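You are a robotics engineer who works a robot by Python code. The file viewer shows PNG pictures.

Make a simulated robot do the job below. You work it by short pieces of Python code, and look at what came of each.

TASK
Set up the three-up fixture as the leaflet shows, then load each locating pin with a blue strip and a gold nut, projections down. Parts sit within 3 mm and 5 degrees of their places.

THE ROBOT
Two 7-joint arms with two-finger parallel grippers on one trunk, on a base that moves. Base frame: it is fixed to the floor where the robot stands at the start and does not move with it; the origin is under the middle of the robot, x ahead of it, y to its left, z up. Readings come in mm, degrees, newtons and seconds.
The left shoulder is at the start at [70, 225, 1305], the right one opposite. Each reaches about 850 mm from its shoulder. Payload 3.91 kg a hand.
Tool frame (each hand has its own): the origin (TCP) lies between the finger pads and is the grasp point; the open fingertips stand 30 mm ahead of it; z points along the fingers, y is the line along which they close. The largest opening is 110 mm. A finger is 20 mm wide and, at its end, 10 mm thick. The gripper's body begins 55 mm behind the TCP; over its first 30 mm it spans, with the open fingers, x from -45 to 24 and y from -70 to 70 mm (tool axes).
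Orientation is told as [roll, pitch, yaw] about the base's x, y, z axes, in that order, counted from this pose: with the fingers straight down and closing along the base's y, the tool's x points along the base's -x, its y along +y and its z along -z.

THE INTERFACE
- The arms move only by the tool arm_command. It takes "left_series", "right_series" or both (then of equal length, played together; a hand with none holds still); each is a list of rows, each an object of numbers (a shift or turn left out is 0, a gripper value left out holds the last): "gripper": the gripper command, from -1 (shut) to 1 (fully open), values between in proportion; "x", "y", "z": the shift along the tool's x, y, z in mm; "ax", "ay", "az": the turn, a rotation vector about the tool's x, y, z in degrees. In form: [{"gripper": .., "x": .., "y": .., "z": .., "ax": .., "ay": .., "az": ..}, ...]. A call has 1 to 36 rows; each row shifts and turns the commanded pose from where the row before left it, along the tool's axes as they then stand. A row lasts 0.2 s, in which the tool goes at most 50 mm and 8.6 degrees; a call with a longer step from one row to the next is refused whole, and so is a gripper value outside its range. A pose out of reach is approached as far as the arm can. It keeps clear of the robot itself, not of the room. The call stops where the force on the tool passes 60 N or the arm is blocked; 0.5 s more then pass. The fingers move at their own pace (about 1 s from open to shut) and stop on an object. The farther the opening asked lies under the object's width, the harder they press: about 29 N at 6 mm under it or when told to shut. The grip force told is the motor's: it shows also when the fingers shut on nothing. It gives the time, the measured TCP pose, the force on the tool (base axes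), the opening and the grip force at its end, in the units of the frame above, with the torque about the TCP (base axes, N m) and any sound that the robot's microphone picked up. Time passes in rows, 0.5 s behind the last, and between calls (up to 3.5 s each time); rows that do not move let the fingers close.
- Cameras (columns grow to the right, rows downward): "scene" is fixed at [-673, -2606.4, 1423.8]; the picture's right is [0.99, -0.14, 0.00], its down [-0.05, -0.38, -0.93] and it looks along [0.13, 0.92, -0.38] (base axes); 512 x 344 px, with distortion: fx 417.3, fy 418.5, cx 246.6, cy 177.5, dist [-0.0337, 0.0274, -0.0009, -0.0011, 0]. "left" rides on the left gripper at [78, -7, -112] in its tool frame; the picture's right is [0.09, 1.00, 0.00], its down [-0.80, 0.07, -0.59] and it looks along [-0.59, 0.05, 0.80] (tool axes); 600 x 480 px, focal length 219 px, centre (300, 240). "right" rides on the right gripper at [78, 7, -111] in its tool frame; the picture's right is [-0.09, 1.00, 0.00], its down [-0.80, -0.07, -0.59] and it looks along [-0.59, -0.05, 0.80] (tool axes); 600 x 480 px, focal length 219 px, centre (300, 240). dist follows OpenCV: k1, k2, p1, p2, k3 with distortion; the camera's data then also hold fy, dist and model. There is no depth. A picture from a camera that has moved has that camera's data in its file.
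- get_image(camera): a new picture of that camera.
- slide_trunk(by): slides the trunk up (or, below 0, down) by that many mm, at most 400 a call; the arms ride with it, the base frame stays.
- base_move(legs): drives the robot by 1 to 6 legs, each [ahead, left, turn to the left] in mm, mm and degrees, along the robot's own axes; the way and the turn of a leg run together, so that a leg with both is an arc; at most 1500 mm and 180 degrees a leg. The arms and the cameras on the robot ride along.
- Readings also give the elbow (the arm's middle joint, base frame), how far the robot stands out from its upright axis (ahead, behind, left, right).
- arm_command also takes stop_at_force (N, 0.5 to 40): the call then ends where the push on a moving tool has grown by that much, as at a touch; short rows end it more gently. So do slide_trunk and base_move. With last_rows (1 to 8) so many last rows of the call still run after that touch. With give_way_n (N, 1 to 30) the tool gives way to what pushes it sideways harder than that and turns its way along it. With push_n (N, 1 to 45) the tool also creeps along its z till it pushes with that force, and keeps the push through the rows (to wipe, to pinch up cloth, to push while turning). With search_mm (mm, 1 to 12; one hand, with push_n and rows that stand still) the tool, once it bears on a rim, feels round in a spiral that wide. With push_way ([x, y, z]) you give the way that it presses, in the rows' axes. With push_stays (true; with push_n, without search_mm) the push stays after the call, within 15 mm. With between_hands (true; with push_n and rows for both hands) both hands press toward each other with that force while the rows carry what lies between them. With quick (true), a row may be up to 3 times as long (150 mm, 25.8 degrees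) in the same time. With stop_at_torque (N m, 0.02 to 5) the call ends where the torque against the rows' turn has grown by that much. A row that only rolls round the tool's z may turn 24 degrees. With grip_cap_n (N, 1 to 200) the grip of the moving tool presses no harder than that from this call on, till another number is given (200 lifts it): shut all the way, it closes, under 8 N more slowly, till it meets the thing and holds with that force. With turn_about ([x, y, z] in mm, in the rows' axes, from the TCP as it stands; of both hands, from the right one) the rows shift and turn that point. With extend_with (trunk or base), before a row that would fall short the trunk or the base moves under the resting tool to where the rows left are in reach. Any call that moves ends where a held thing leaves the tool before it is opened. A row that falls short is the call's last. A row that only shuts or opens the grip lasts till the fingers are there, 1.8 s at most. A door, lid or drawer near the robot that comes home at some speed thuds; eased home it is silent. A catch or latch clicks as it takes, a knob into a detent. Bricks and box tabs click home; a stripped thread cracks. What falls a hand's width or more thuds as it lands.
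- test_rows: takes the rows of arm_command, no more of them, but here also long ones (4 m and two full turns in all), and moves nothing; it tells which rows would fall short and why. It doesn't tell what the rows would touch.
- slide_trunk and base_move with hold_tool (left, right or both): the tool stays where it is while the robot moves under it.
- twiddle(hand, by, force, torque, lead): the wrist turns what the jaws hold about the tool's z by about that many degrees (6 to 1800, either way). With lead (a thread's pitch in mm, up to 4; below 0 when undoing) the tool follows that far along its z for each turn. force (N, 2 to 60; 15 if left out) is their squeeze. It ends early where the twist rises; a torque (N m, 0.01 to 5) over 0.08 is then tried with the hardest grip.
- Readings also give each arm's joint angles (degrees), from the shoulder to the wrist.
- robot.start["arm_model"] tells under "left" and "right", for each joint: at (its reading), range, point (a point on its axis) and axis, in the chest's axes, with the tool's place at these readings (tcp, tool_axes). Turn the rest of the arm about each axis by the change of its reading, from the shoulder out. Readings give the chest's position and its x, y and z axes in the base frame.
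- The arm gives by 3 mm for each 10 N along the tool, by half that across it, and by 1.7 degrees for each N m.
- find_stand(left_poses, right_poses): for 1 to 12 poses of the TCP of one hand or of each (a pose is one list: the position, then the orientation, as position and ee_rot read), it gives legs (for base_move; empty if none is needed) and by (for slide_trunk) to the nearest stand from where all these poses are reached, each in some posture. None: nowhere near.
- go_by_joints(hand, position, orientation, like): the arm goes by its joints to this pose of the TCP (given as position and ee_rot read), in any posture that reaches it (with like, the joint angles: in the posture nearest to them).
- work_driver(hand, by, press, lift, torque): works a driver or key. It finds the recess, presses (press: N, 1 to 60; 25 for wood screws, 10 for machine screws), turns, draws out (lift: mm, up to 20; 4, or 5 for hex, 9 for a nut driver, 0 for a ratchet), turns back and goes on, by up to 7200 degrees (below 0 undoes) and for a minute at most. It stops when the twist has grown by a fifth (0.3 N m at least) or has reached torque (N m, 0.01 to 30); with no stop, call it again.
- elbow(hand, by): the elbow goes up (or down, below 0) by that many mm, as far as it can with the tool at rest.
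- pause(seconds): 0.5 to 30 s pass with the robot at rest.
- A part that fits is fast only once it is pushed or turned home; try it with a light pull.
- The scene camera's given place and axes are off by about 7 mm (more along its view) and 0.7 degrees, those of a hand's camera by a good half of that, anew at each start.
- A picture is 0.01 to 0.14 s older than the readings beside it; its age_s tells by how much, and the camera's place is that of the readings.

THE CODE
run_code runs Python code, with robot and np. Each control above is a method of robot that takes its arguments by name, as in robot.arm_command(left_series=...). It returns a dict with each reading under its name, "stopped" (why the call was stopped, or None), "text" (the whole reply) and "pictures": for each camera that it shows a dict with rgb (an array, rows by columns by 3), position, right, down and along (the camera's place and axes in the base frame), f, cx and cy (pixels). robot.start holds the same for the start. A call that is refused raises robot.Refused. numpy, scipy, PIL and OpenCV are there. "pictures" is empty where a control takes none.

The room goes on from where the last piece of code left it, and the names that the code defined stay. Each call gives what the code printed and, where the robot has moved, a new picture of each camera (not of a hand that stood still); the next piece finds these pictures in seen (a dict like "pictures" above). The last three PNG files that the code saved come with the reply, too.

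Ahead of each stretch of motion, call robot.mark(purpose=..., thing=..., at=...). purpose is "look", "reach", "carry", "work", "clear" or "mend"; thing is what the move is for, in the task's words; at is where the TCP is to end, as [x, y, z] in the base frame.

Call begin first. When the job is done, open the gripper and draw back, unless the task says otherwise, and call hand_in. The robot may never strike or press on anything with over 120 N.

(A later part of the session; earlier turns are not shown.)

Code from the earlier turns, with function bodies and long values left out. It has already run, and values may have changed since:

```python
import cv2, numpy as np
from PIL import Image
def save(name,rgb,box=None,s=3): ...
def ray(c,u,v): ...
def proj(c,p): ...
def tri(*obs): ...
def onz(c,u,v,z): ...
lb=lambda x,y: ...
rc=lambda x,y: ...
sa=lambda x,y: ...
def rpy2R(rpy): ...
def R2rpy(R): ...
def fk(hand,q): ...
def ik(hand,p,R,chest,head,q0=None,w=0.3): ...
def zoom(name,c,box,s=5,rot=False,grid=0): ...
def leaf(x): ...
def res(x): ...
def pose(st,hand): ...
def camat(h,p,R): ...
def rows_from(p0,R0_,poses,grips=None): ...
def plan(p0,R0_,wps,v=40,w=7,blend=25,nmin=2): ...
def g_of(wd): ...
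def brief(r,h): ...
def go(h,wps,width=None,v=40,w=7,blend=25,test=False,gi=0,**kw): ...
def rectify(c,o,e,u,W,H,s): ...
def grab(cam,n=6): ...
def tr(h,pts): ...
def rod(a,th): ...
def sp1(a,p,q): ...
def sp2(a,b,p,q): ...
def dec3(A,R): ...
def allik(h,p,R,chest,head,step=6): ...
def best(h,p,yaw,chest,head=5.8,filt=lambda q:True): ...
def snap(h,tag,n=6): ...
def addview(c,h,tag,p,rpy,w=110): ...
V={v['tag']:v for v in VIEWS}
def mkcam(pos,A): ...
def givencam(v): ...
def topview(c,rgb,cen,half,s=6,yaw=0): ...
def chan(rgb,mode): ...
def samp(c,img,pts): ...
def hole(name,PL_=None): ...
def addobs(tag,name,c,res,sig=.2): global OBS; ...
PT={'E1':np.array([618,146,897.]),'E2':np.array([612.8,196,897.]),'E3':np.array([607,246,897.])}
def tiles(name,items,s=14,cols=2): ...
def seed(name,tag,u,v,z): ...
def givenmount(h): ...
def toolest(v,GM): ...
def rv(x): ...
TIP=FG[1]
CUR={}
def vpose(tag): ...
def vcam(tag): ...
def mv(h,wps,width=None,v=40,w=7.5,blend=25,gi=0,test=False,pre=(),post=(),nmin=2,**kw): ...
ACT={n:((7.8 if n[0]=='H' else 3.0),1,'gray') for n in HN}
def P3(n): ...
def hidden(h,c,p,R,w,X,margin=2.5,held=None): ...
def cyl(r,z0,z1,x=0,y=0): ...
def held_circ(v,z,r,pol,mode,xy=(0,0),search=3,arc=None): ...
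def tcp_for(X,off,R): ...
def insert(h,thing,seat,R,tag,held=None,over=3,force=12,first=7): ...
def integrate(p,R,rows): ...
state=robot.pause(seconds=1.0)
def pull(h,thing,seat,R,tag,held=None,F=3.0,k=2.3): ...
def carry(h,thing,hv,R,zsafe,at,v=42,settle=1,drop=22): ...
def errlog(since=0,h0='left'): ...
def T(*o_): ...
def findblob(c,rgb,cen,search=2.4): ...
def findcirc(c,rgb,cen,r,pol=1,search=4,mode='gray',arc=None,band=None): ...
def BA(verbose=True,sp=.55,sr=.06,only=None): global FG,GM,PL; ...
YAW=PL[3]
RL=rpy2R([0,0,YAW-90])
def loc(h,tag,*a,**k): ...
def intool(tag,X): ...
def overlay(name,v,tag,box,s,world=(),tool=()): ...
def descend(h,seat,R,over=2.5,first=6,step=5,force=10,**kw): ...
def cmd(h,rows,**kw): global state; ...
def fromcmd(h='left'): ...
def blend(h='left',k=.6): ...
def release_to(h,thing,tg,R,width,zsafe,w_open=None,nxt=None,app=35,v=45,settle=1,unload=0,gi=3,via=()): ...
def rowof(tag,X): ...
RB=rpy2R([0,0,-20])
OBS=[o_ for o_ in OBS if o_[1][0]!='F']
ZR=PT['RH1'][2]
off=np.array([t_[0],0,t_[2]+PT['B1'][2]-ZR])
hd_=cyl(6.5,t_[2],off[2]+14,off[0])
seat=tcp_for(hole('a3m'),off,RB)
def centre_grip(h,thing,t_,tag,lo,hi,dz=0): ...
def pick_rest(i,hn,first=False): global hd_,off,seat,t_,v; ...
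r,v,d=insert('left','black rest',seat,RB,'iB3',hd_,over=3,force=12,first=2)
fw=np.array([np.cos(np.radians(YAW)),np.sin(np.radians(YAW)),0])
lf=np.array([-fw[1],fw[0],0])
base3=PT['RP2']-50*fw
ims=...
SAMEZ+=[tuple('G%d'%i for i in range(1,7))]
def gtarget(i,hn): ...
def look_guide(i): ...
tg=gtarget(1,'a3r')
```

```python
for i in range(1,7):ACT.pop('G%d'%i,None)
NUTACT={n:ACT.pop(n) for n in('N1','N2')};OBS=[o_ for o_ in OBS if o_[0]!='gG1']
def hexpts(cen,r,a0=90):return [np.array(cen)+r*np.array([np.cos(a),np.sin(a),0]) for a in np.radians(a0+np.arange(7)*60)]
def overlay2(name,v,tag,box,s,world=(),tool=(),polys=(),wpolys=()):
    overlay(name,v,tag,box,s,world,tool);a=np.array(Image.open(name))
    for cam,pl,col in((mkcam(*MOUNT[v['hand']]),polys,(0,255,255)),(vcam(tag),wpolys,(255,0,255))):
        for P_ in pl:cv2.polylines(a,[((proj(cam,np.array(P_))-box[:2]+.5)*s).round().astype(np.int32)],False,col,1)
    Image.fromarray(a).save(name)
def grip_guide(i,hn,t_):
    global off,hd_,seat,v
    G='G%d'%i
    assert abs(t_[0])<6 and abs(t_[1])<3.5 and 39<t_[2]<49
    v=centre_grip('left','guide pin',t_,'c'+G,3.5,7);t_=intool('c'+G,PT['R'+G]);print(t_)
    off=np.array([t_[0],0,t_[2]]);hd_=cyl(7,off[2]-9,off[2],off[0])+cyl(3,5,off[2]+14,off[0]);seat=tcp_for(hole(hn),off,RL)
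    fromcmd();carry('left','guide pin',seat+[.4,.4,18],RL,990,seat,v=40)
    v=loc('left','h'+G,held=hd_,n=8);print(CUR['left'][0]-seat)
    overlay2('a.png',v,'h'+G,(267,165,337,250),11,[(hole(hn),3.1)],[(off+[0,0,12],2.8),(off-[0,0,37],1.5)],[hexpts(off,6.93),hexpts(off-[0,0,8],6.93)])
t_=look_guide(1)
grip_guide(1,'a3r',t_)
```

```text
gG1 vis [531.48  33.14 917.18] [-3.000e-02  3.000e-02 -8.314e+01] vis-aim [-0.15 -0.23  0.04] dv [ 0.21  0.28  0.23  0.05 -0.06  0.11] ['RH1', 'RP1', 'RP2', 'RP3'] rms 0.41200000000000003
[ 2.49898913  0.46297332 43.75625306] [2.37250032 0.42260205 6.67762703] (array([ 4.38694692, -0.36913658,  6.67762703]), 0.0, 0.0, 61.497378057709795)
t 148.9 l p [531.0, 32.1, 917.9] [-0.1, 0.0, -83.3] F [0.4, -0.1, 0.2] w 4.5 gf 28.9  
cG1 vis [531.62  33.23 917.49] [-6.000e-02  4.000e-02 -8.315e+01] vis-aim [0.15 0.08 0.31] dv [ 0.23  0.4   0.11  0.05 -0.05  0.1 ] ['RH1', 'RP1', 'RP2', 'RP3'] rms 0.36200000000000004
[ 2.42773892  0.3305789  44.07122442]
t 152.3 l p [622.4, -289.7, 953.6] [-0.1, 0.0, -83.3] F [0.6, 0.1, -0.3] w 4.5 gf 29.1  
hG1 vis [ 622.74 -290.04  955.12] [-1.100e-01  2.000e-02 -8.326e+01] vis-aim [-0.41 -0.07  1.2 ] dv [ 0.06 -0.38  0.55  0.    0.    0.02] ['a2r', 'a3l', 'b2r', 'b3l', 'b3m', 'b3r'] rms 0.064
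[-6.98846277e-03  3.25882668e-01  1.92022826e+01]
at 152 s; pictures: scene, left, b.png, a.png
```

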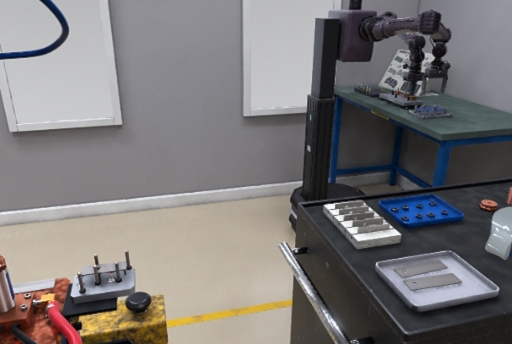

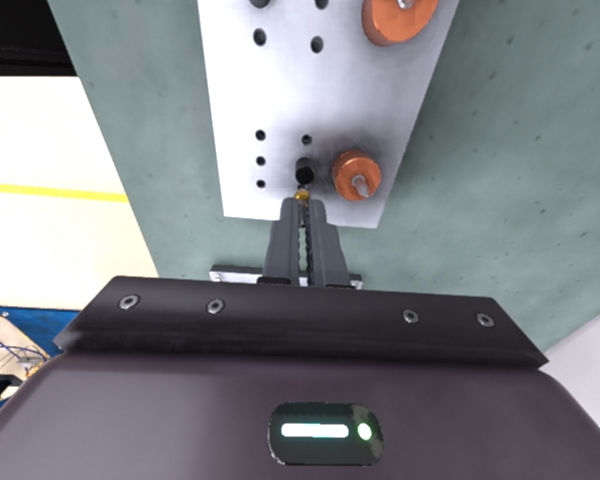

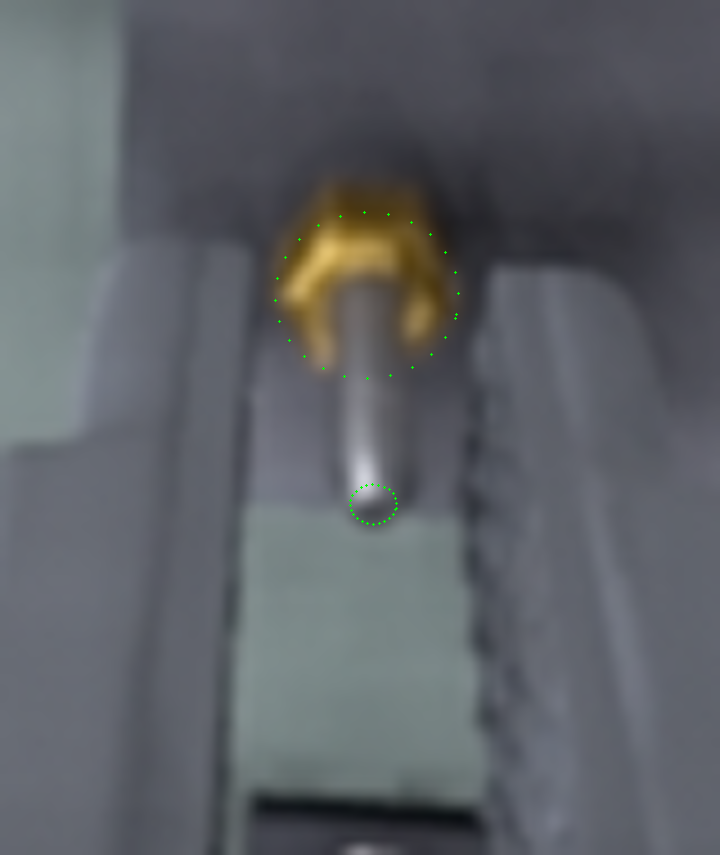

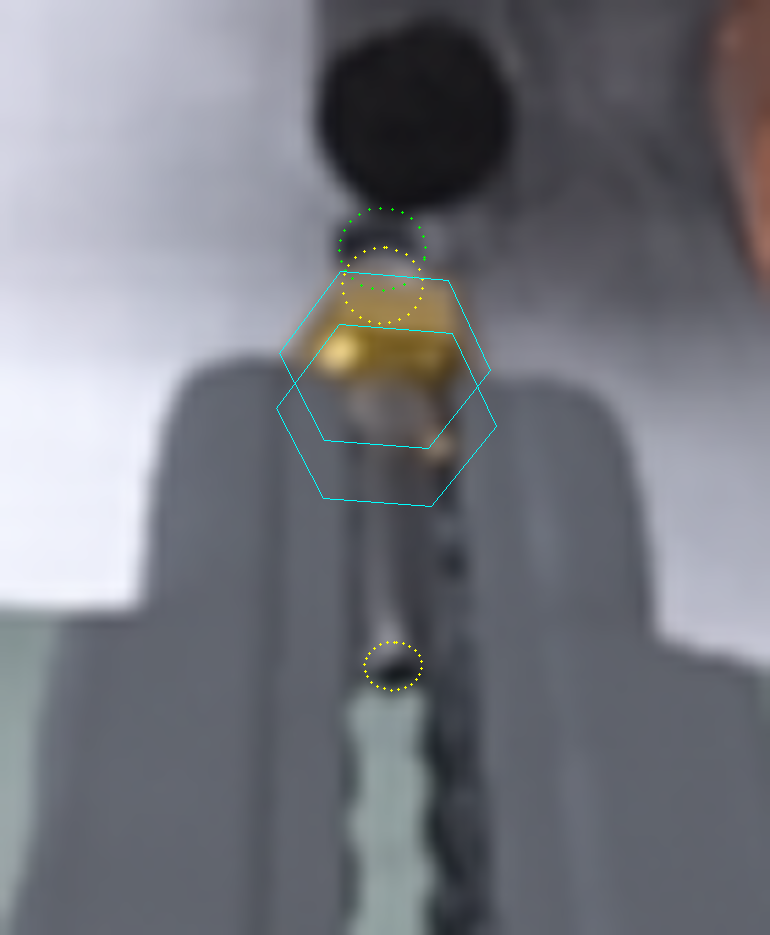

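```python
r,v,d=insert('left','guide pin',seat+[0,.3,0],RL,'iG1',hd_,over=3.5,force=13,first=3)
overlay2('a.png',v,'iG1',(267,165,337,250),11,[(hole('a3r'),3.1)],[(off-[0,0,37],1.5)],[hexpts(off,6.93),hexpts(off-[0,0,8],6.93)])
```

```text
t 153.9 l p [623.7, -291.6, 934.3] [-0.1, 0.0, -83.3] F [-0.7, -1.4, 8.1] w 4.5 gf 28.9  
iG1 vis [ 622.89 -290.31  935.63] [-9.000e-02  1.000e-02 -8.327e+01] vis-aim [-0.81  1.29  1.33] dv [-0.42  0.51  0.54  0.01  0.01  0.02] ['a2r', 'a3l', 'b2r', 'b3l', 'b3m', 'b3r'] rms 0.068
   vis-seat [ 0.14 -0.24 -0.29]
at 154 s; pictures: scene, left, a.png
```

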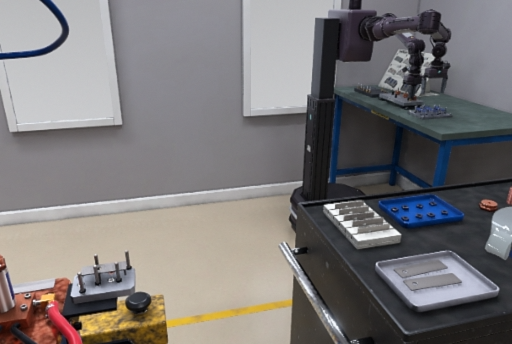

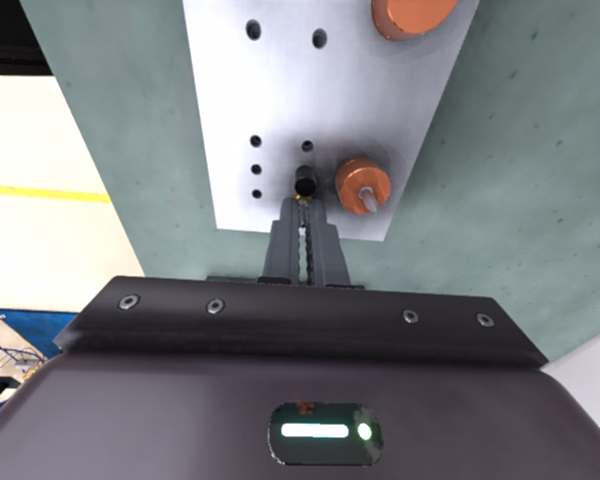

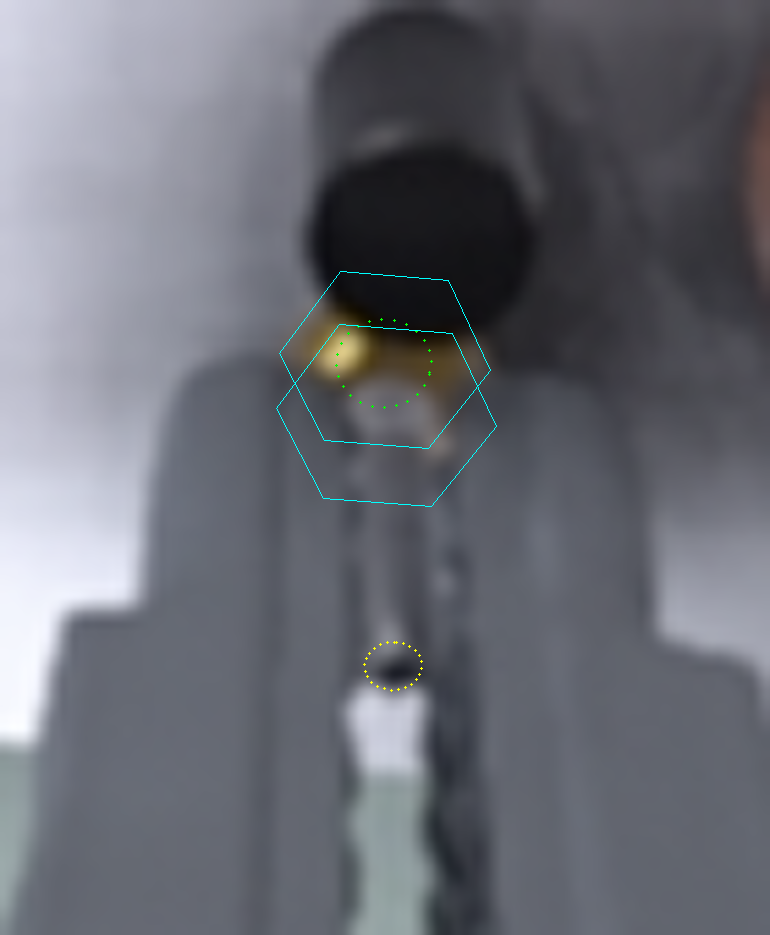

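```python
robot.mark(purpose="work",thing="guide pin",at=np.round(seat).tolist())
r=cmd('left',[{'z':1.5},{'z':1.5}])
def next_guide(i,hn,prev):
    global tg
    ACT.pop(prev,None);ACT['RG%d'%(i-1)]=(3.05,1,'gray')
    tg=gtarget(i,hn)
    release_to('left','guide pin',tg,RL,15,984,unload=state['left_force'][2]/2.3)
    t_=look_guide(i);grip_guide(i,hn,t_)
if 'snap' not in r['text']: next_guide(2,'a3l','a3r')
```

```text
t 154.4 l p [624.0, -291.7, 934.3] [-0.3, 0.2, -83.2] F [-3.7, -0.3, 16.5] w 4.5 gf 29.5  
t 155.5 l p [624.1, -290.7, 933.9] [0.1, 0.2, -83.3] F [0.1, -0.5, -0.4] w 14.7 gf 0.0  
t 158.8 l p [526.0, 79.8, 918.4] [0.1, 0.1, -83.3] F [-0.5, -0.9, 0.3] w 14.7 gf 0.1  
gG2 vis [525.83  79.53 917.87] [ 1.100e-01  8.000e-02 -8.317e+01] vis-aim [-1.43  0.8  -0.33] dv [-0.36 -0.67 -0.33  0.02 -0.03  0.12] ['RH1', 'RH2', 'RP2', 'RP3', 'RB1', 'RG1'] rms 0.23199999999999998
[-4.27022582  0.68812229 44.44225499] [-4.3663451   0.73848451  7.36355002] (array([-4.41251824,  0.4803581 ,  7.36355002]), 0.0, 0.0, 39.6901811582741)
t 160.3 l p [526.2, 79.6, 918.2] [0.1, 0.2, -83.3] F [1.0, 1.9, -0.1] w 5.0 gf 29.4  
cG2 vis [526.03  79.4  917.85] [  0.12   0.17 -83.15] vis-aim [ 0.2  -0.14 -0.02] dv [-0.08 -0.81 -0.18 -0.   -0.02  0.13] ['RH1', 'RH2', 'RP2', 'RP3', 'RB1'] rms 0.242
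[-4.1774011   0.4977296  44.42078971]
t 163.9 l p [617.0, -248.0, 952.2] [0.0, 0.1, -83.3] F [-1.0, -0.7, -0.1] w 5.0 gf 29.0  
hG2 vis [ 616.79 -249.28  952.91] [ 2.000e-02  4.000e-02 -8.327e+01] vis-aim [-1.68 -0.63 -1.36] dv [-0.21 -1.07  0.06 -0.02  0.    0.01] ['a2l', 'a2m', 'a2r', 'b2l', 'b2r', 'b3l'] rms 0.08000000000000002
[-1.27849068 -0.23397257 16.64473328]
at 164 s; pictures: scene, left, b.png, a.png
```

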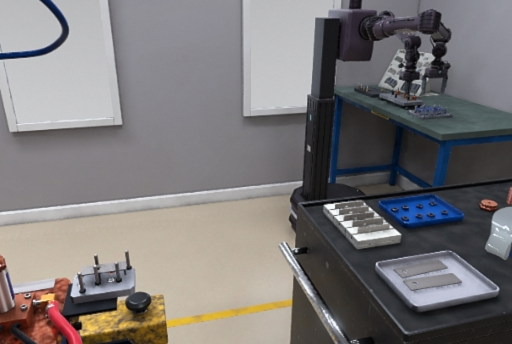

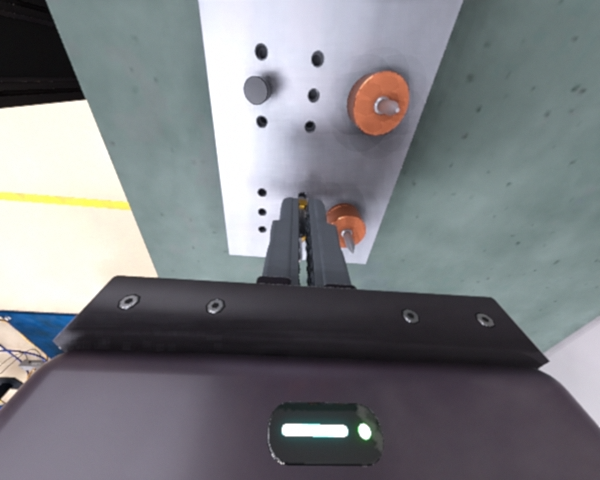

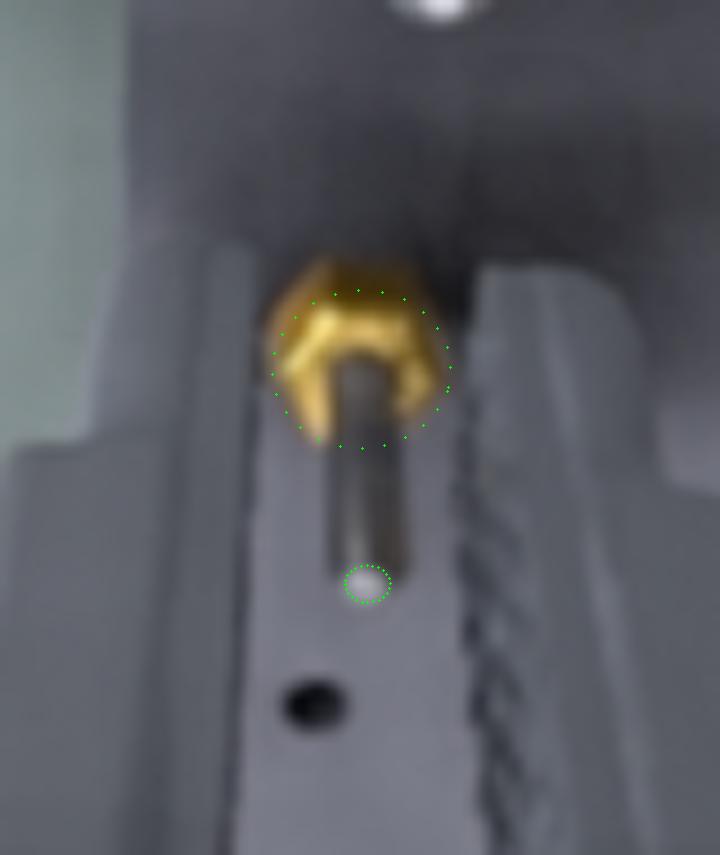

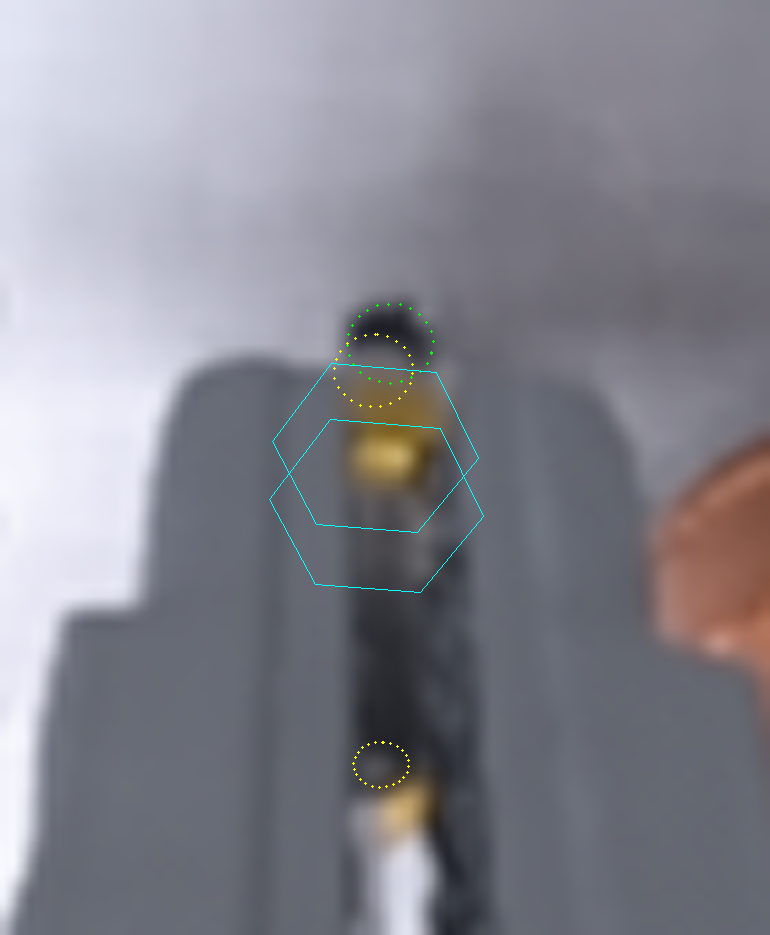

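```python
def corr(h,seat,dead=.45,k=.9):
    """aim so that the usual overshoot of a small correction is allowed for"""
    p,R=CUR[h];e_=seat[:2]-p[:2];m=np.linalg.norm(e_);c_=e_*k*max(m-dead,0)/max(m,1e-6)
    CUR[h]=(np.r_[seat[:2]-c_,p[2]],R);print('   corr',e_.round(2),'->',c_.round(2))
corr('left',seat,.55)
r,v,d=insert('left','guide pin',seat,RL,'iG2',hd_,over=3.5,force=13,first=2)
if abs(d[2])<1.2 and 'snap' not in r['text']: next_guide(3,'b2r','a3l')
```

```text
corr [1.28 0.23] -> [0.66 0.12]
t 165.3 l p [617.7, -249.4, 935.3] [0.0, 0.1, -83.3] F [-1.7, -0.2, 5.5] w 5.0 gf 29.3  
iG2 vis [ 618.25 -248.96  935.44] [ 0.000e+00  5.000e-02 -8.334e+01] vis-aim [0.55 0.44 0.14] dv [ 0.79  0.27 -0.27 -0.   -0.01  0.03] ['a2l', 'a2m', 'a2r', 'b2l', 'b2r', 'b3l'] rms 0.118
   vis-seat [ 0.18  0.08 -0.83]
t 166.2 l p [618.4, -248.0, 936.2] [0.0, 0.2, -83.3] F [-0.3, -0.4, -0.2] w 14.5 gf 0.0  
t 169.5 l p [520.9, 112.5, 915.8] [-0.1, -0.1, -83.5] F [-0.6, -0.2, -1.0] w 14.5 gf 0.1  
gG3 vis [520.62 111.62 916.63] [ -0.    -0.09 -83.34] vis-aim [-2.81 -0.89 -1.56] dv [-0.19 -1.46  0.73 -0.   -0.01  0.11] ['RH1', 'RH2', 'RP3', 'RB1', 'RB2', 'RG2'] rms 0.19
[ 3.38480403  2.37071484 43.20494155] [3.17850355 2.35120785 6.12665684] (array([5.35754292, 1.34206683, 6.12665684]), 0.0, 0.0, 63.50956124439247)
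t 170.4 l p [522.3, 112.9, 917.0] [-0.1, -0.1, -83.5] F [0.3, -0.6, -0.5] w 4.7 gf 28.9  
cG3 vis [522.32 112.76 917.12] [-5.000e-02 -1.100e-01 -8.337e+01] vis-aim [1.7  1.14 0.49] dv [-0.07 -0.67  0.44  0.02 -0.03  0.04] ['RH1', 'RH2', 'RP3', 'RB1', 'RB2'] rms 0.194
[ 2.46950918  0.58242098 43.69405546]
t 174.2 l p [582.0, -211.2, 952.9] [-0.2, -0.1, -83.5] F [0.1, -0.6, -0.1] w 4.7 gf 29.2  
hG3 vis [ 582.26 -210.16  953.28] [-1.200e-01 -5.000e-02 -8.337e+01] vis-aim [ 0.45 -0.97 -0.26] dv [ 0.2   0.4   0.8   0.01 -0.01  0.06] ['a1r', 'a2l', 'a2m', 'a2r', 'b1r', 'b2l'] rms 0.118
[ 0.85214766 -0.56636858 17.74037533]
at 174 s; pictures: scene, left, b.png, a.png
```

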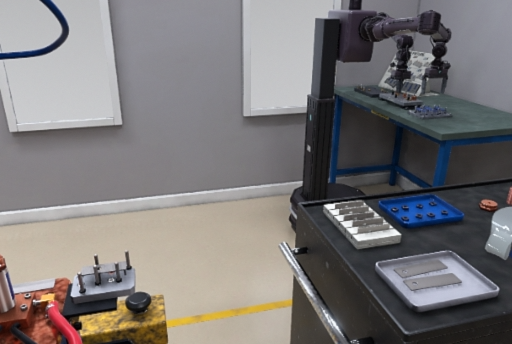

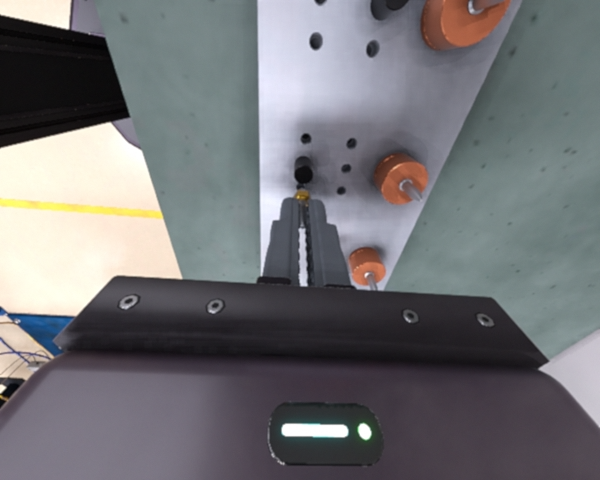

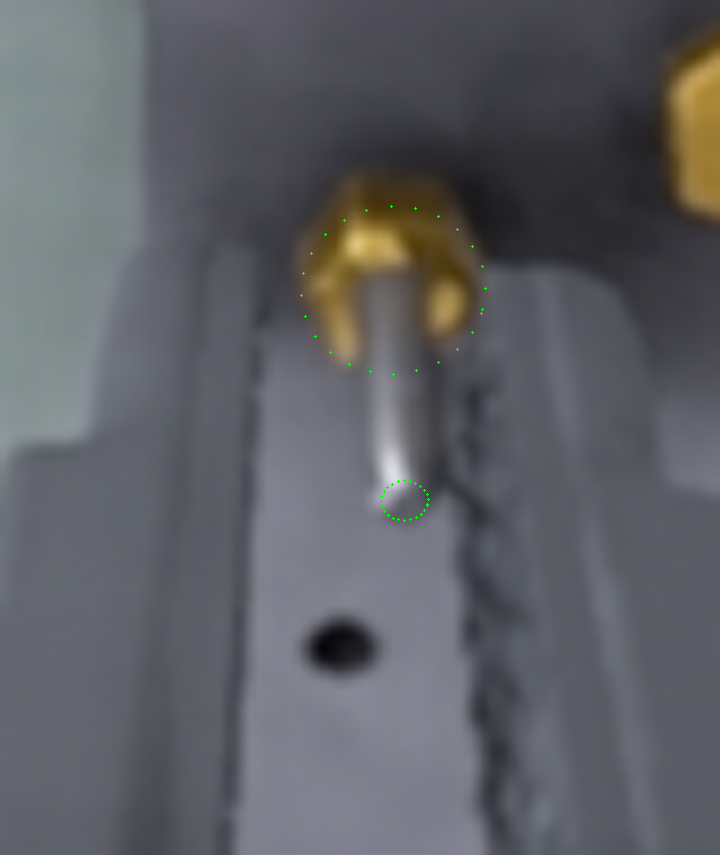

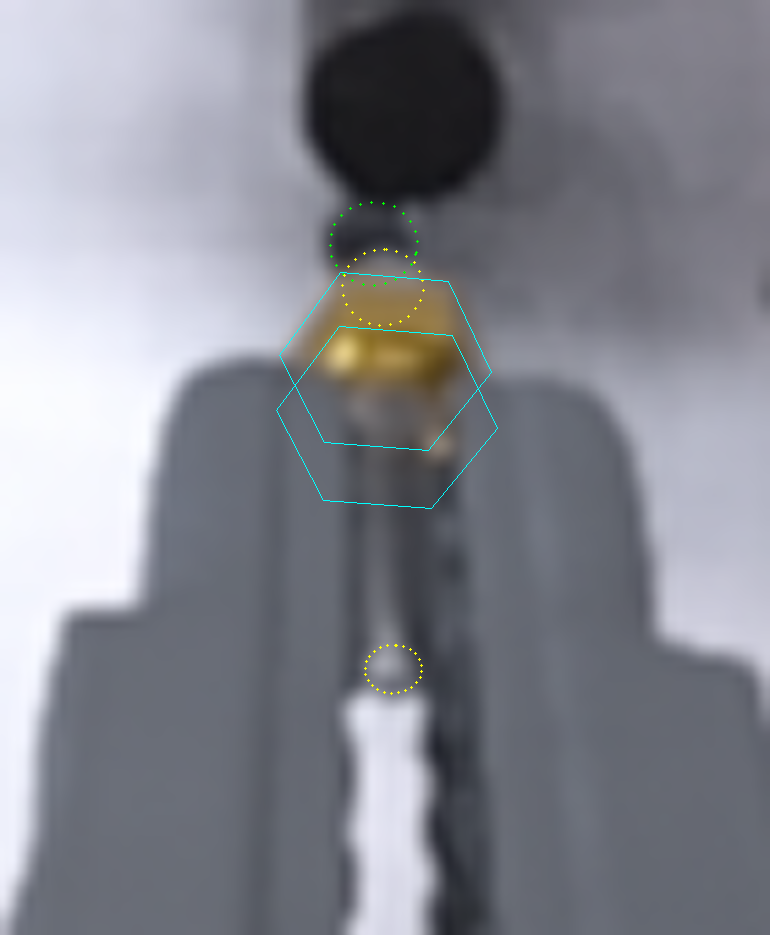

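```python
def gtarget(i,hn):
    return np.r_[PT['RG%d'%i][:2],ZR+18+TIP]-RL[:,0]*(3 if hn[2]=='r' else -3)+[1.5,.2,0]
corr('left',seat+[0,.15,0],.4)
r,v,d=insert('left','guide pin',seat+[0,.15,0],RL,'iG3',hd_,over=3.5,force=13,first=2)
if abs(d[2])<1.2 and 'snap' not in r['text']: next_guide(4,'b2l','b2r')
```

```text
corr [-0.85  0.72] -> [-0.49  0.41]
t 175.8 l p [581.3, -209.3, 934.8] [-0.1, -0.2, -83.5] F [-0.4, -0.6, 7.4] w 4.7 gf 29.1  
iG3 vis [ 581.35 -209.55  935.18] [ -0.09  -0.22 -83.34] vis-aim [ 0.05 -0.25  0.38] dv [-0.09 -0.46  0.1  -0.   -0.01  0.06] ['a1r', 'a2l', 'a2m', 'a2r', 'b1r', 'b2l'] rms 0.094
   vis-seat [-0.05 -0.11 -0.36]
t 176.8 l p [581.0, -209.2, 934.1] [-0.1, -0.2, -83.2] F [0.0, -0.5, 0.5] w 14.6 gf 0.1  
t 180.7 l p [517.5, 157.1, 917.7] [0.0, -0.3, -83.5] F [-0.5, 0.2, -0.3] w 14.6 gf 0.1  
gG4 vis [516.82 157.1  917.91] [-8.000e-02 -3.300e-01 -8.337e+01] vis-aim [-2.43 -1.02 -0.79] dv [-0.44 -0.56  0.21 -0.02  0.02  0.01] ['RH1', 'RH2', 'RH3', 'RB1', 'RB2', 'RB3', 'RG3'] rms 0.118
[-2.03669652  1.06893166 44.49928598] [-2.40074361  0.99987549  7.42227372] (array([-2.41326958,  1.01733249,  7.42227372]), 0.0, 0.0, 75.53178056605722)
t 181.6 l p [518.2, 157.6, 918.0] [0.0, -0.3, -83.5] F [-0.3, 0.4, -0.7] w 4.5 gf 29.3  
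cG4 vis [517.58 156.85 917.1 ] [-8.00e-02 -3.20e-01 -8.34e+01] vis-aim [ 0.76 -0.25 -0.81] dv [ 0.16 -0.63 -0.54 -0.03  0.02  0.04] ['RH1', 'RH2', 'RH3', 'RB1', 'RB2', 'RB3'] rms 0.136
[-1.71183434  0.34374017 43.68388624]
t 185.7 l p [575.9, -170.8, 952.3] [0.0, -0.2, -83.5] F [-0.9, -0.2, -1.1] w 4.5 gf 29.0  
hG4 vis [ 576.12 -170.44  952.8 ] [-8.000e-02 -2.300e-01 -8.338e+01] vis-aim [-1.28 -0.16 -0.73] dv [-0.16 -0.08  0.2  -0.   -0.    0.04] ['a1l', 'a1r', 'a2l', 'b1l', 'b1m', 'b1r'] rms 0.10200000000000001
[-0.88459456  0.23561099 17.26777695]
at 186 s; pictures: scene, left, b.png, a.png
```

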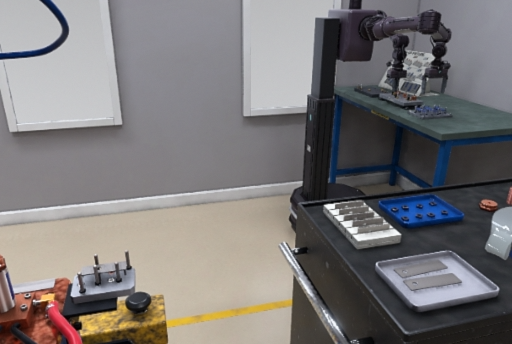

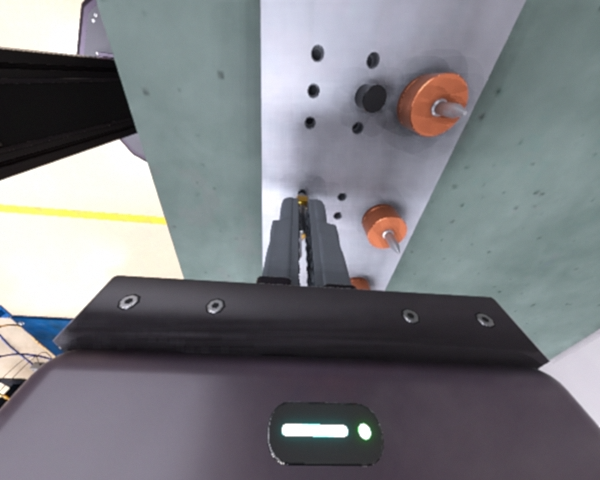

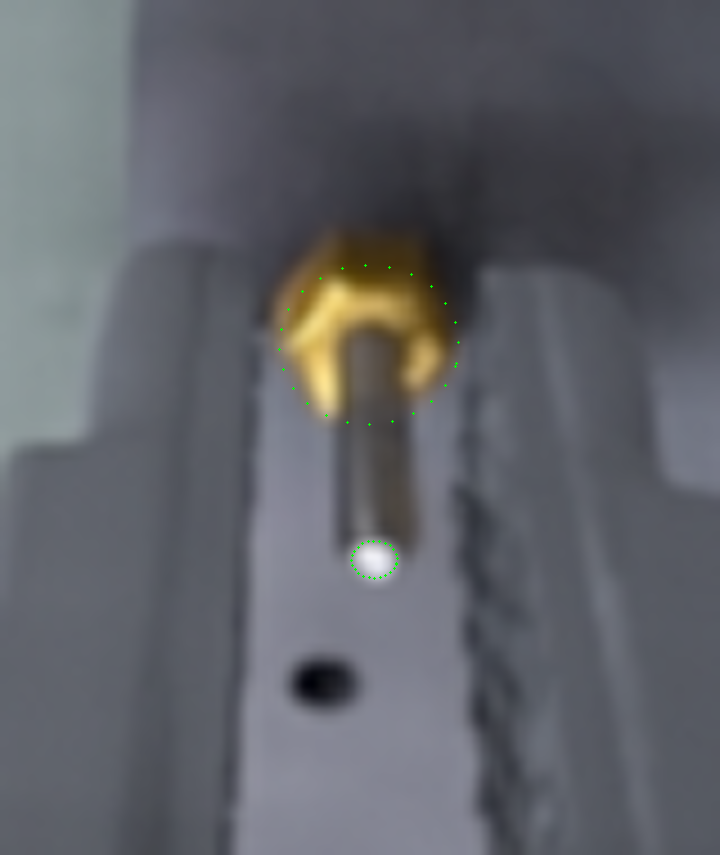

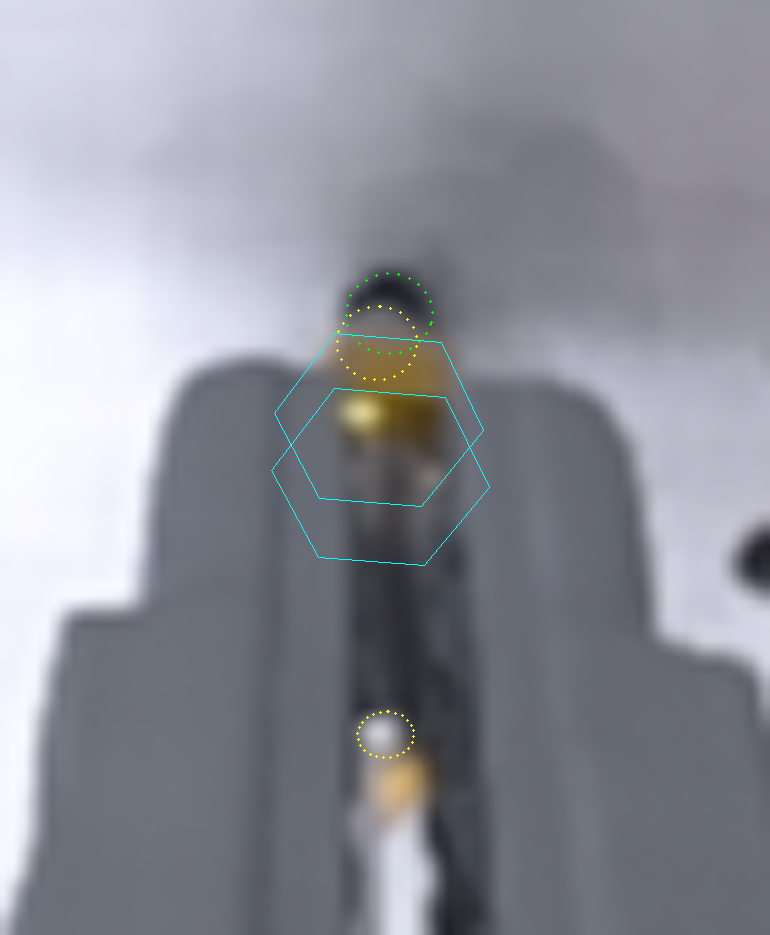

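```python
corr('left',seat,.6)
r,v,d=insert('left','guide pin',seat,RL,'iG4',hd_,over=3.5,force=13,first=2)
if abs(d[2])<1.2 and 'snap' not in r['text']: next_guide(5,'a1r','b2l')
```

```text
corr [ 0.88 -0.24] -> [ 0.27 -0.07]
t 187.4 l p [577.3, -170.7, 934.3] [0.0, -0.2, -83.6] F [-3.3, -1.7, 5.1] w 4.5 gf 29.9  
iG4 vis [ 577.3  -170.84  935.05] [-1.00e-02 -2.00e-01 -8.35e+01] vis-aim [-0.   -0.14  0.75] dv [ 0.14 -0.46  0.33 -0.02 -0.01  0.05] ['a1l', 'a1r', 'a2l', 'b1l', 'b1m', 'b1r'] rms 0.124
   vis-seat [ 0.29 -0.16 -0.48]
t 188.3 l p [578.6, -169.3, 934.8] [-0.1, -0.1, -83.5] F [-0.7, -0.2, 0.1] w 14.7 gf 0.0  
t 192.5 l p [513.6, 190.3, 916.9] [0.0, -0.3, -83.3] F [-0.1, 0.3, 0.3] w 14.7 gf 0.1  
gG5 vis [513.65 190.44 916.24] [ -0.09  -0.33 -83.3 ] vis-aim [-1.76 -1.47 -2.46] dv [ 0.08 -1.05 -0.46 -0.03  0.03 -0.02] ['RH1', 'RH2', 'RH3', 'RB2', 'RB3', 'RG4'] rms 0.132
[ 4.47351138  0.48433475 42.78984189] [4.11031129 0.40942534 5.71283268] (array([4.33178608, 0.24470986, 5.71283268]), 0.0, 0.0, 66.60715934417996)
t 193.2 l p [513.8, 190.7, 917.3] [-0.1, -0.3, -83.3] F [-0.3, 0.6, 0.4] w 4.6 gf 28.6  
cG5 vis [513.98 190.87 916.65] [ -0.12  -0.34 -83.31] vis-aim [0.33 0.43 0.42] dv [ 0.27 -1.05 -0.45 -0.03  0.   -0.03] ['RH1', 'RH2', 'RH3', 'RB2', 'RB3'] rms 0.11000000000000001
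[ 4.09150896  0.12443959 43.20730301]
t 197.5 l p [603.8, -124.5, 953.8] [-0.1, -0.2, -83.3] F [0.1, -0.5, 0.2] w 4.6 gf 29.2  
hG5 vis [ 603.72 -123.87  953.45] [-6.000e-02 -2.000e-01 -8.333e+01] vis-aim [-0.53 -1.06  0.39] dv [ 0.05 -0.1   0.02 -0.   -0.   -0.01] ['a1l', 'b1l', 'b1m', 'b1r'] rms 0.048
[-0.13425872 -0.6627554  18.3928587 ]
at 197 s; pictures: scene, left, b.png, a.png
```

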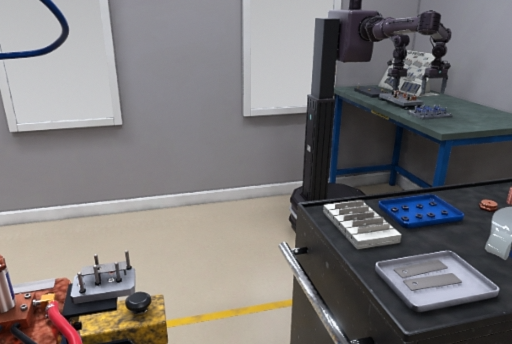

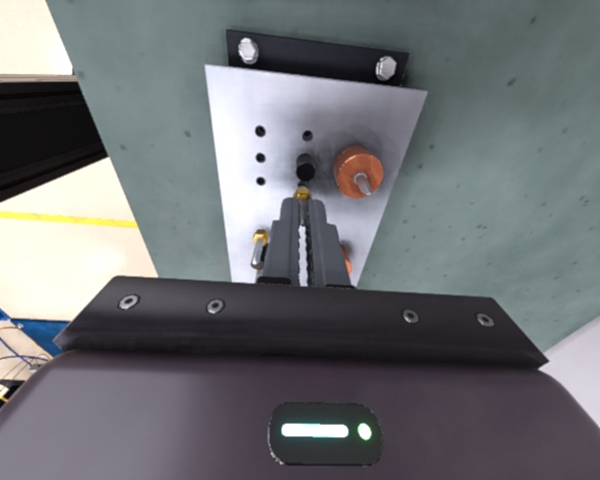

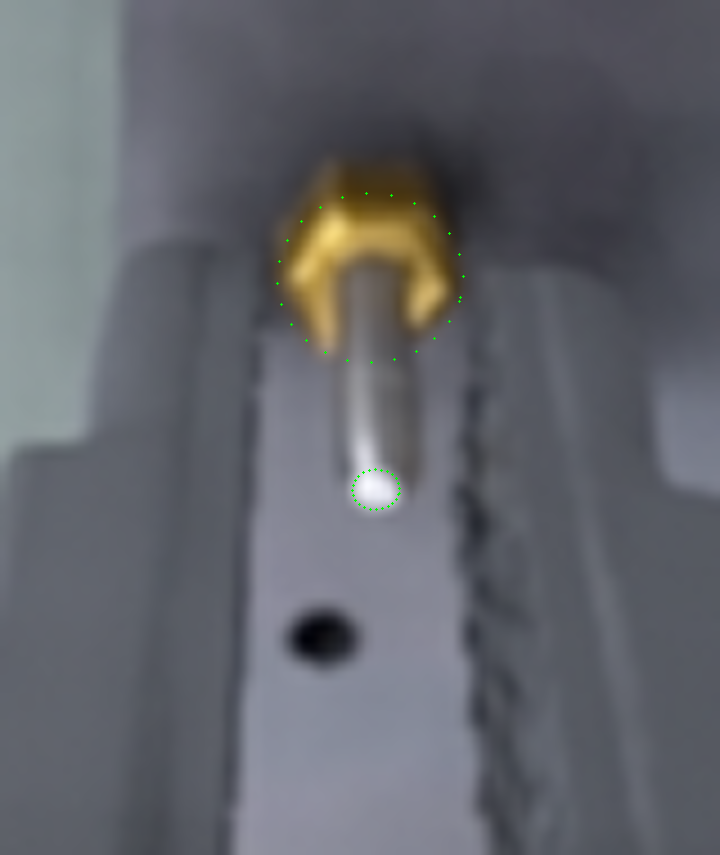

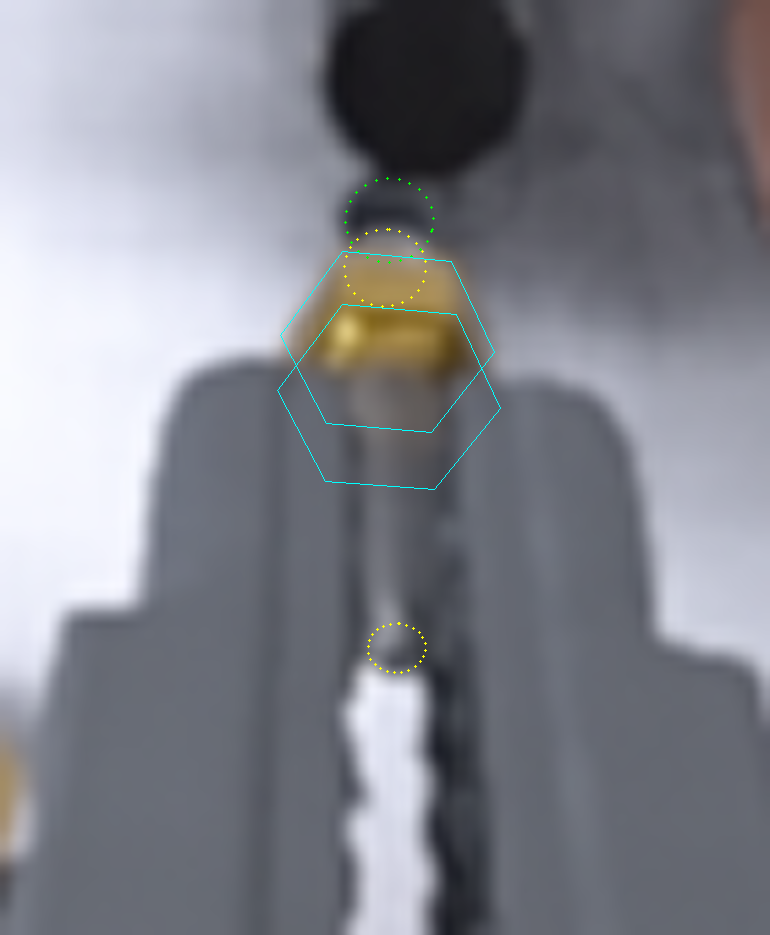

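```python
corr('left',seat,.35)
r,v,d=insert('left','guide pin',seat,RL,'iG5',hd_,over=3.5,force=13,first=2)
if abs(d[2])<1.2 and 'snap' not in r['text']: next_guide(6,'a1l','a1r')
```

```text
corr [0.13 0.66] -> [0.06 0.29]
t 199.0 l p [603.6, -123.9, 934.5] [0.0, -0.2, -83.3] F [0.0, 0.5, 9.6] w 4.6 gf 29.3  
iG5 vis [ 603.92 -123.18  934.7 ] [-2.000e-02 -2.300e-01 -8.328e+01] vis-aim [0.32 0.72 0.2 ] dv [ 0.47  0.41  0.15  0.   -0.   -0.01] ['a1l', 'b1l', 'b1m', 'b1r'] rms 0.044000000000000004
   vis-seat [ 0.06  0.02 -0.35]
t 199.9 l p [604.1, -123.5, 934.8] [-0.3, -0.2, -83.2] F [-0.6, -0.1, 0.5] w 14.5 gf 0.1  
t 203.4 l p [509.3, 238.7, 917.5] [-0.3, -0.2, -83.2] F [-0.4, -0.6, -0.2] w 14.5 gf 0.1  
gG6 vis [509.19 238.51 917.51] [ -0.26  -0.22 -83.28] vis-aim [-1.04  0.9  -1.18] dv [ 0.05 -0.5  -0.16 -0.01 -0.   -0.03] ['RH2', 'RH3', 'RB3', 'RG5'] rms 0.11399999999999999
[-3.8694138 -0.3992494 44.1075232] [-4.15847728 -0.58685006  7.03026082] (array([-4.53660831, -0.53678823,  7.03026082]), 0.0, 0.0, 88.2539470946206)
t 204.7 l p [509.0, 238.3, 917.0] [-0.3, -0.1, -83.1] F [-0.3, 3.2, 0.2] w 4.7 gf 29.1  
cG6 vis [509.04 238.01 916.96] [-2.900e-01 -2.000e-02 -8.321e+01] vis-aim [-0.15 -0.49 -0.55] dv [-0.01 -0.34 -0.43 -0.01  0.01 -0.03] ['RH2', 'RH3', 'RB3'] rms 0.13
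[-3.54554629 -0.18104242 43.53823173]
t 208.5 l p [599.5, -80.2, 951.5] [-0.4, -0.2, -83.2] F [-0.1, 0.2, -0.3] w 4.7 gf 29.0  
hG6 vis [599.94 -79.87 951.38] [ -0.39  -0.19 -83.26] vis-aim [ 0.47  0.59 -2.01] dv [-0.06  0.27 -0.12  0.   -0.   -0.  ] ['b1l'] rms 0.018
[ 0.87040426  0.98805616 15.99445866]
at 209 s; pictures: scene, left, b.png, a.png
```

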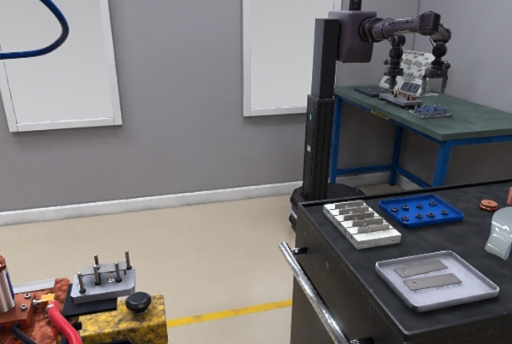

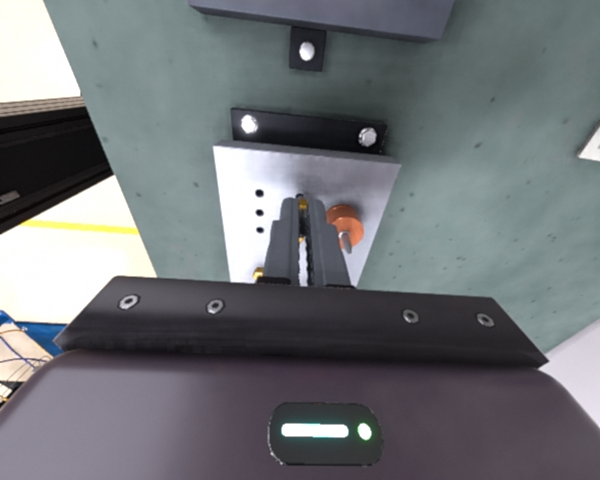

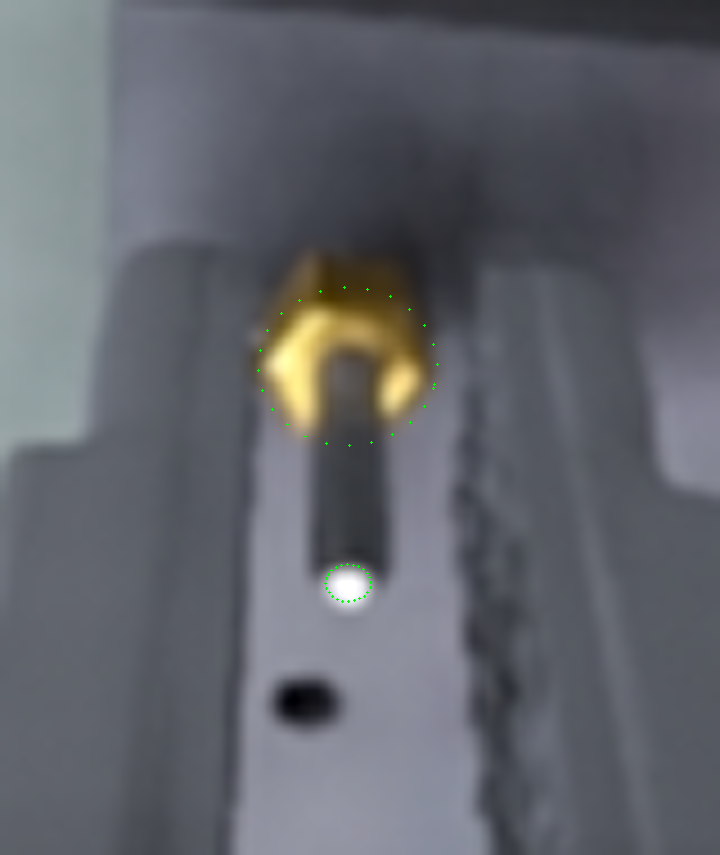

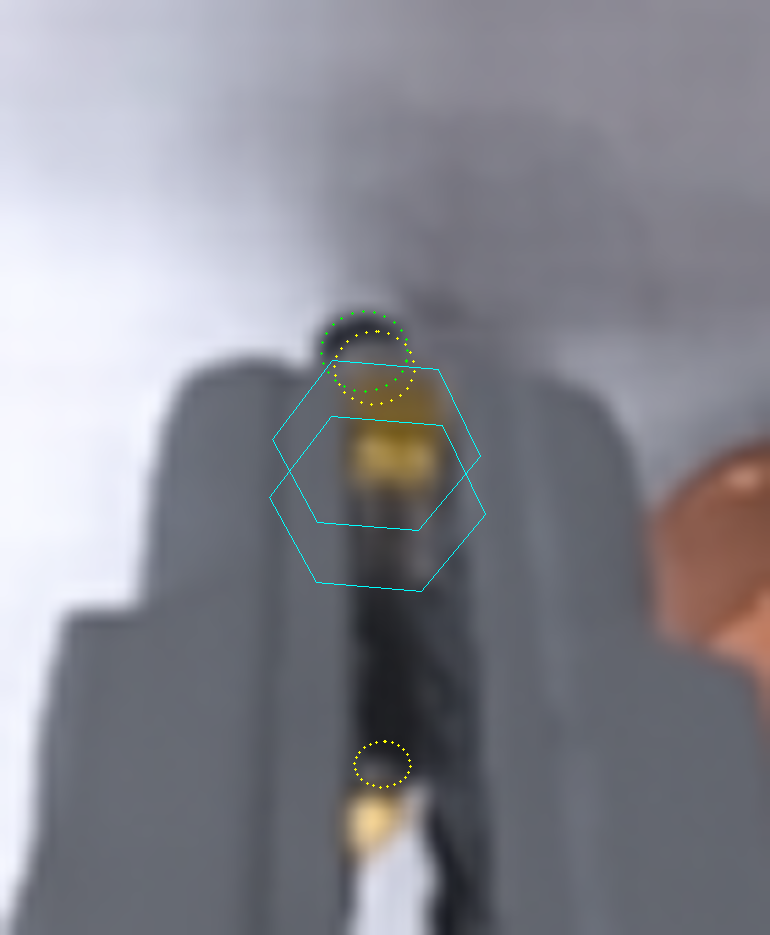

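```python
corr('left',seat+[-.3,0,0],.45)
r,v,d=insert('left','guide pin',seat+[-.3,0,0],RL,'iG6',hd_,over=3.5,force=13,first=1.8)
ACT.pop('a1l',None);ACT['RG6']=(3.05,1,'gray')
c=vcam('R4');zs=PT['S1'][2]
im=topview(c,V['R4']['rgb'],(640,-487,zs),(100,70),7,YAW);im2=topview(vcam('R3'),V['R3']['rgb'],(640,-487,zs),(100,70),7,YAW)
Image.fromarray(np.hstack([im,im2])).save('a.png')
overlay('b.png',V['hB1'],'hB1',(0,120,200,300),6,[(PT['S1'],4.2),(PT['S2'],4.2)])
```

```text
corr [-1.17 -0.99] -> [-0.74 -0.63]
t 210.0 l p [599.7, -79.8, 935.0] [0.1, -0.2, -83.5] F [-0.6, -1.7, 3.0] w 4.7 gf 28.4  
iG6 vis [599.02 -80.35 935.4 ] [  0.1   -0.17 -83.42] vis-aim [-0.68 -0.55  0.4 ] dv [-0.29 -0.51  0.29 -0.01  0.01  0.  ] ['b1l'] rms 0.036
   vis-seat [0.25 0.51 0.02]
at 210 s; pictures: scene, left, a.png, b.png
```

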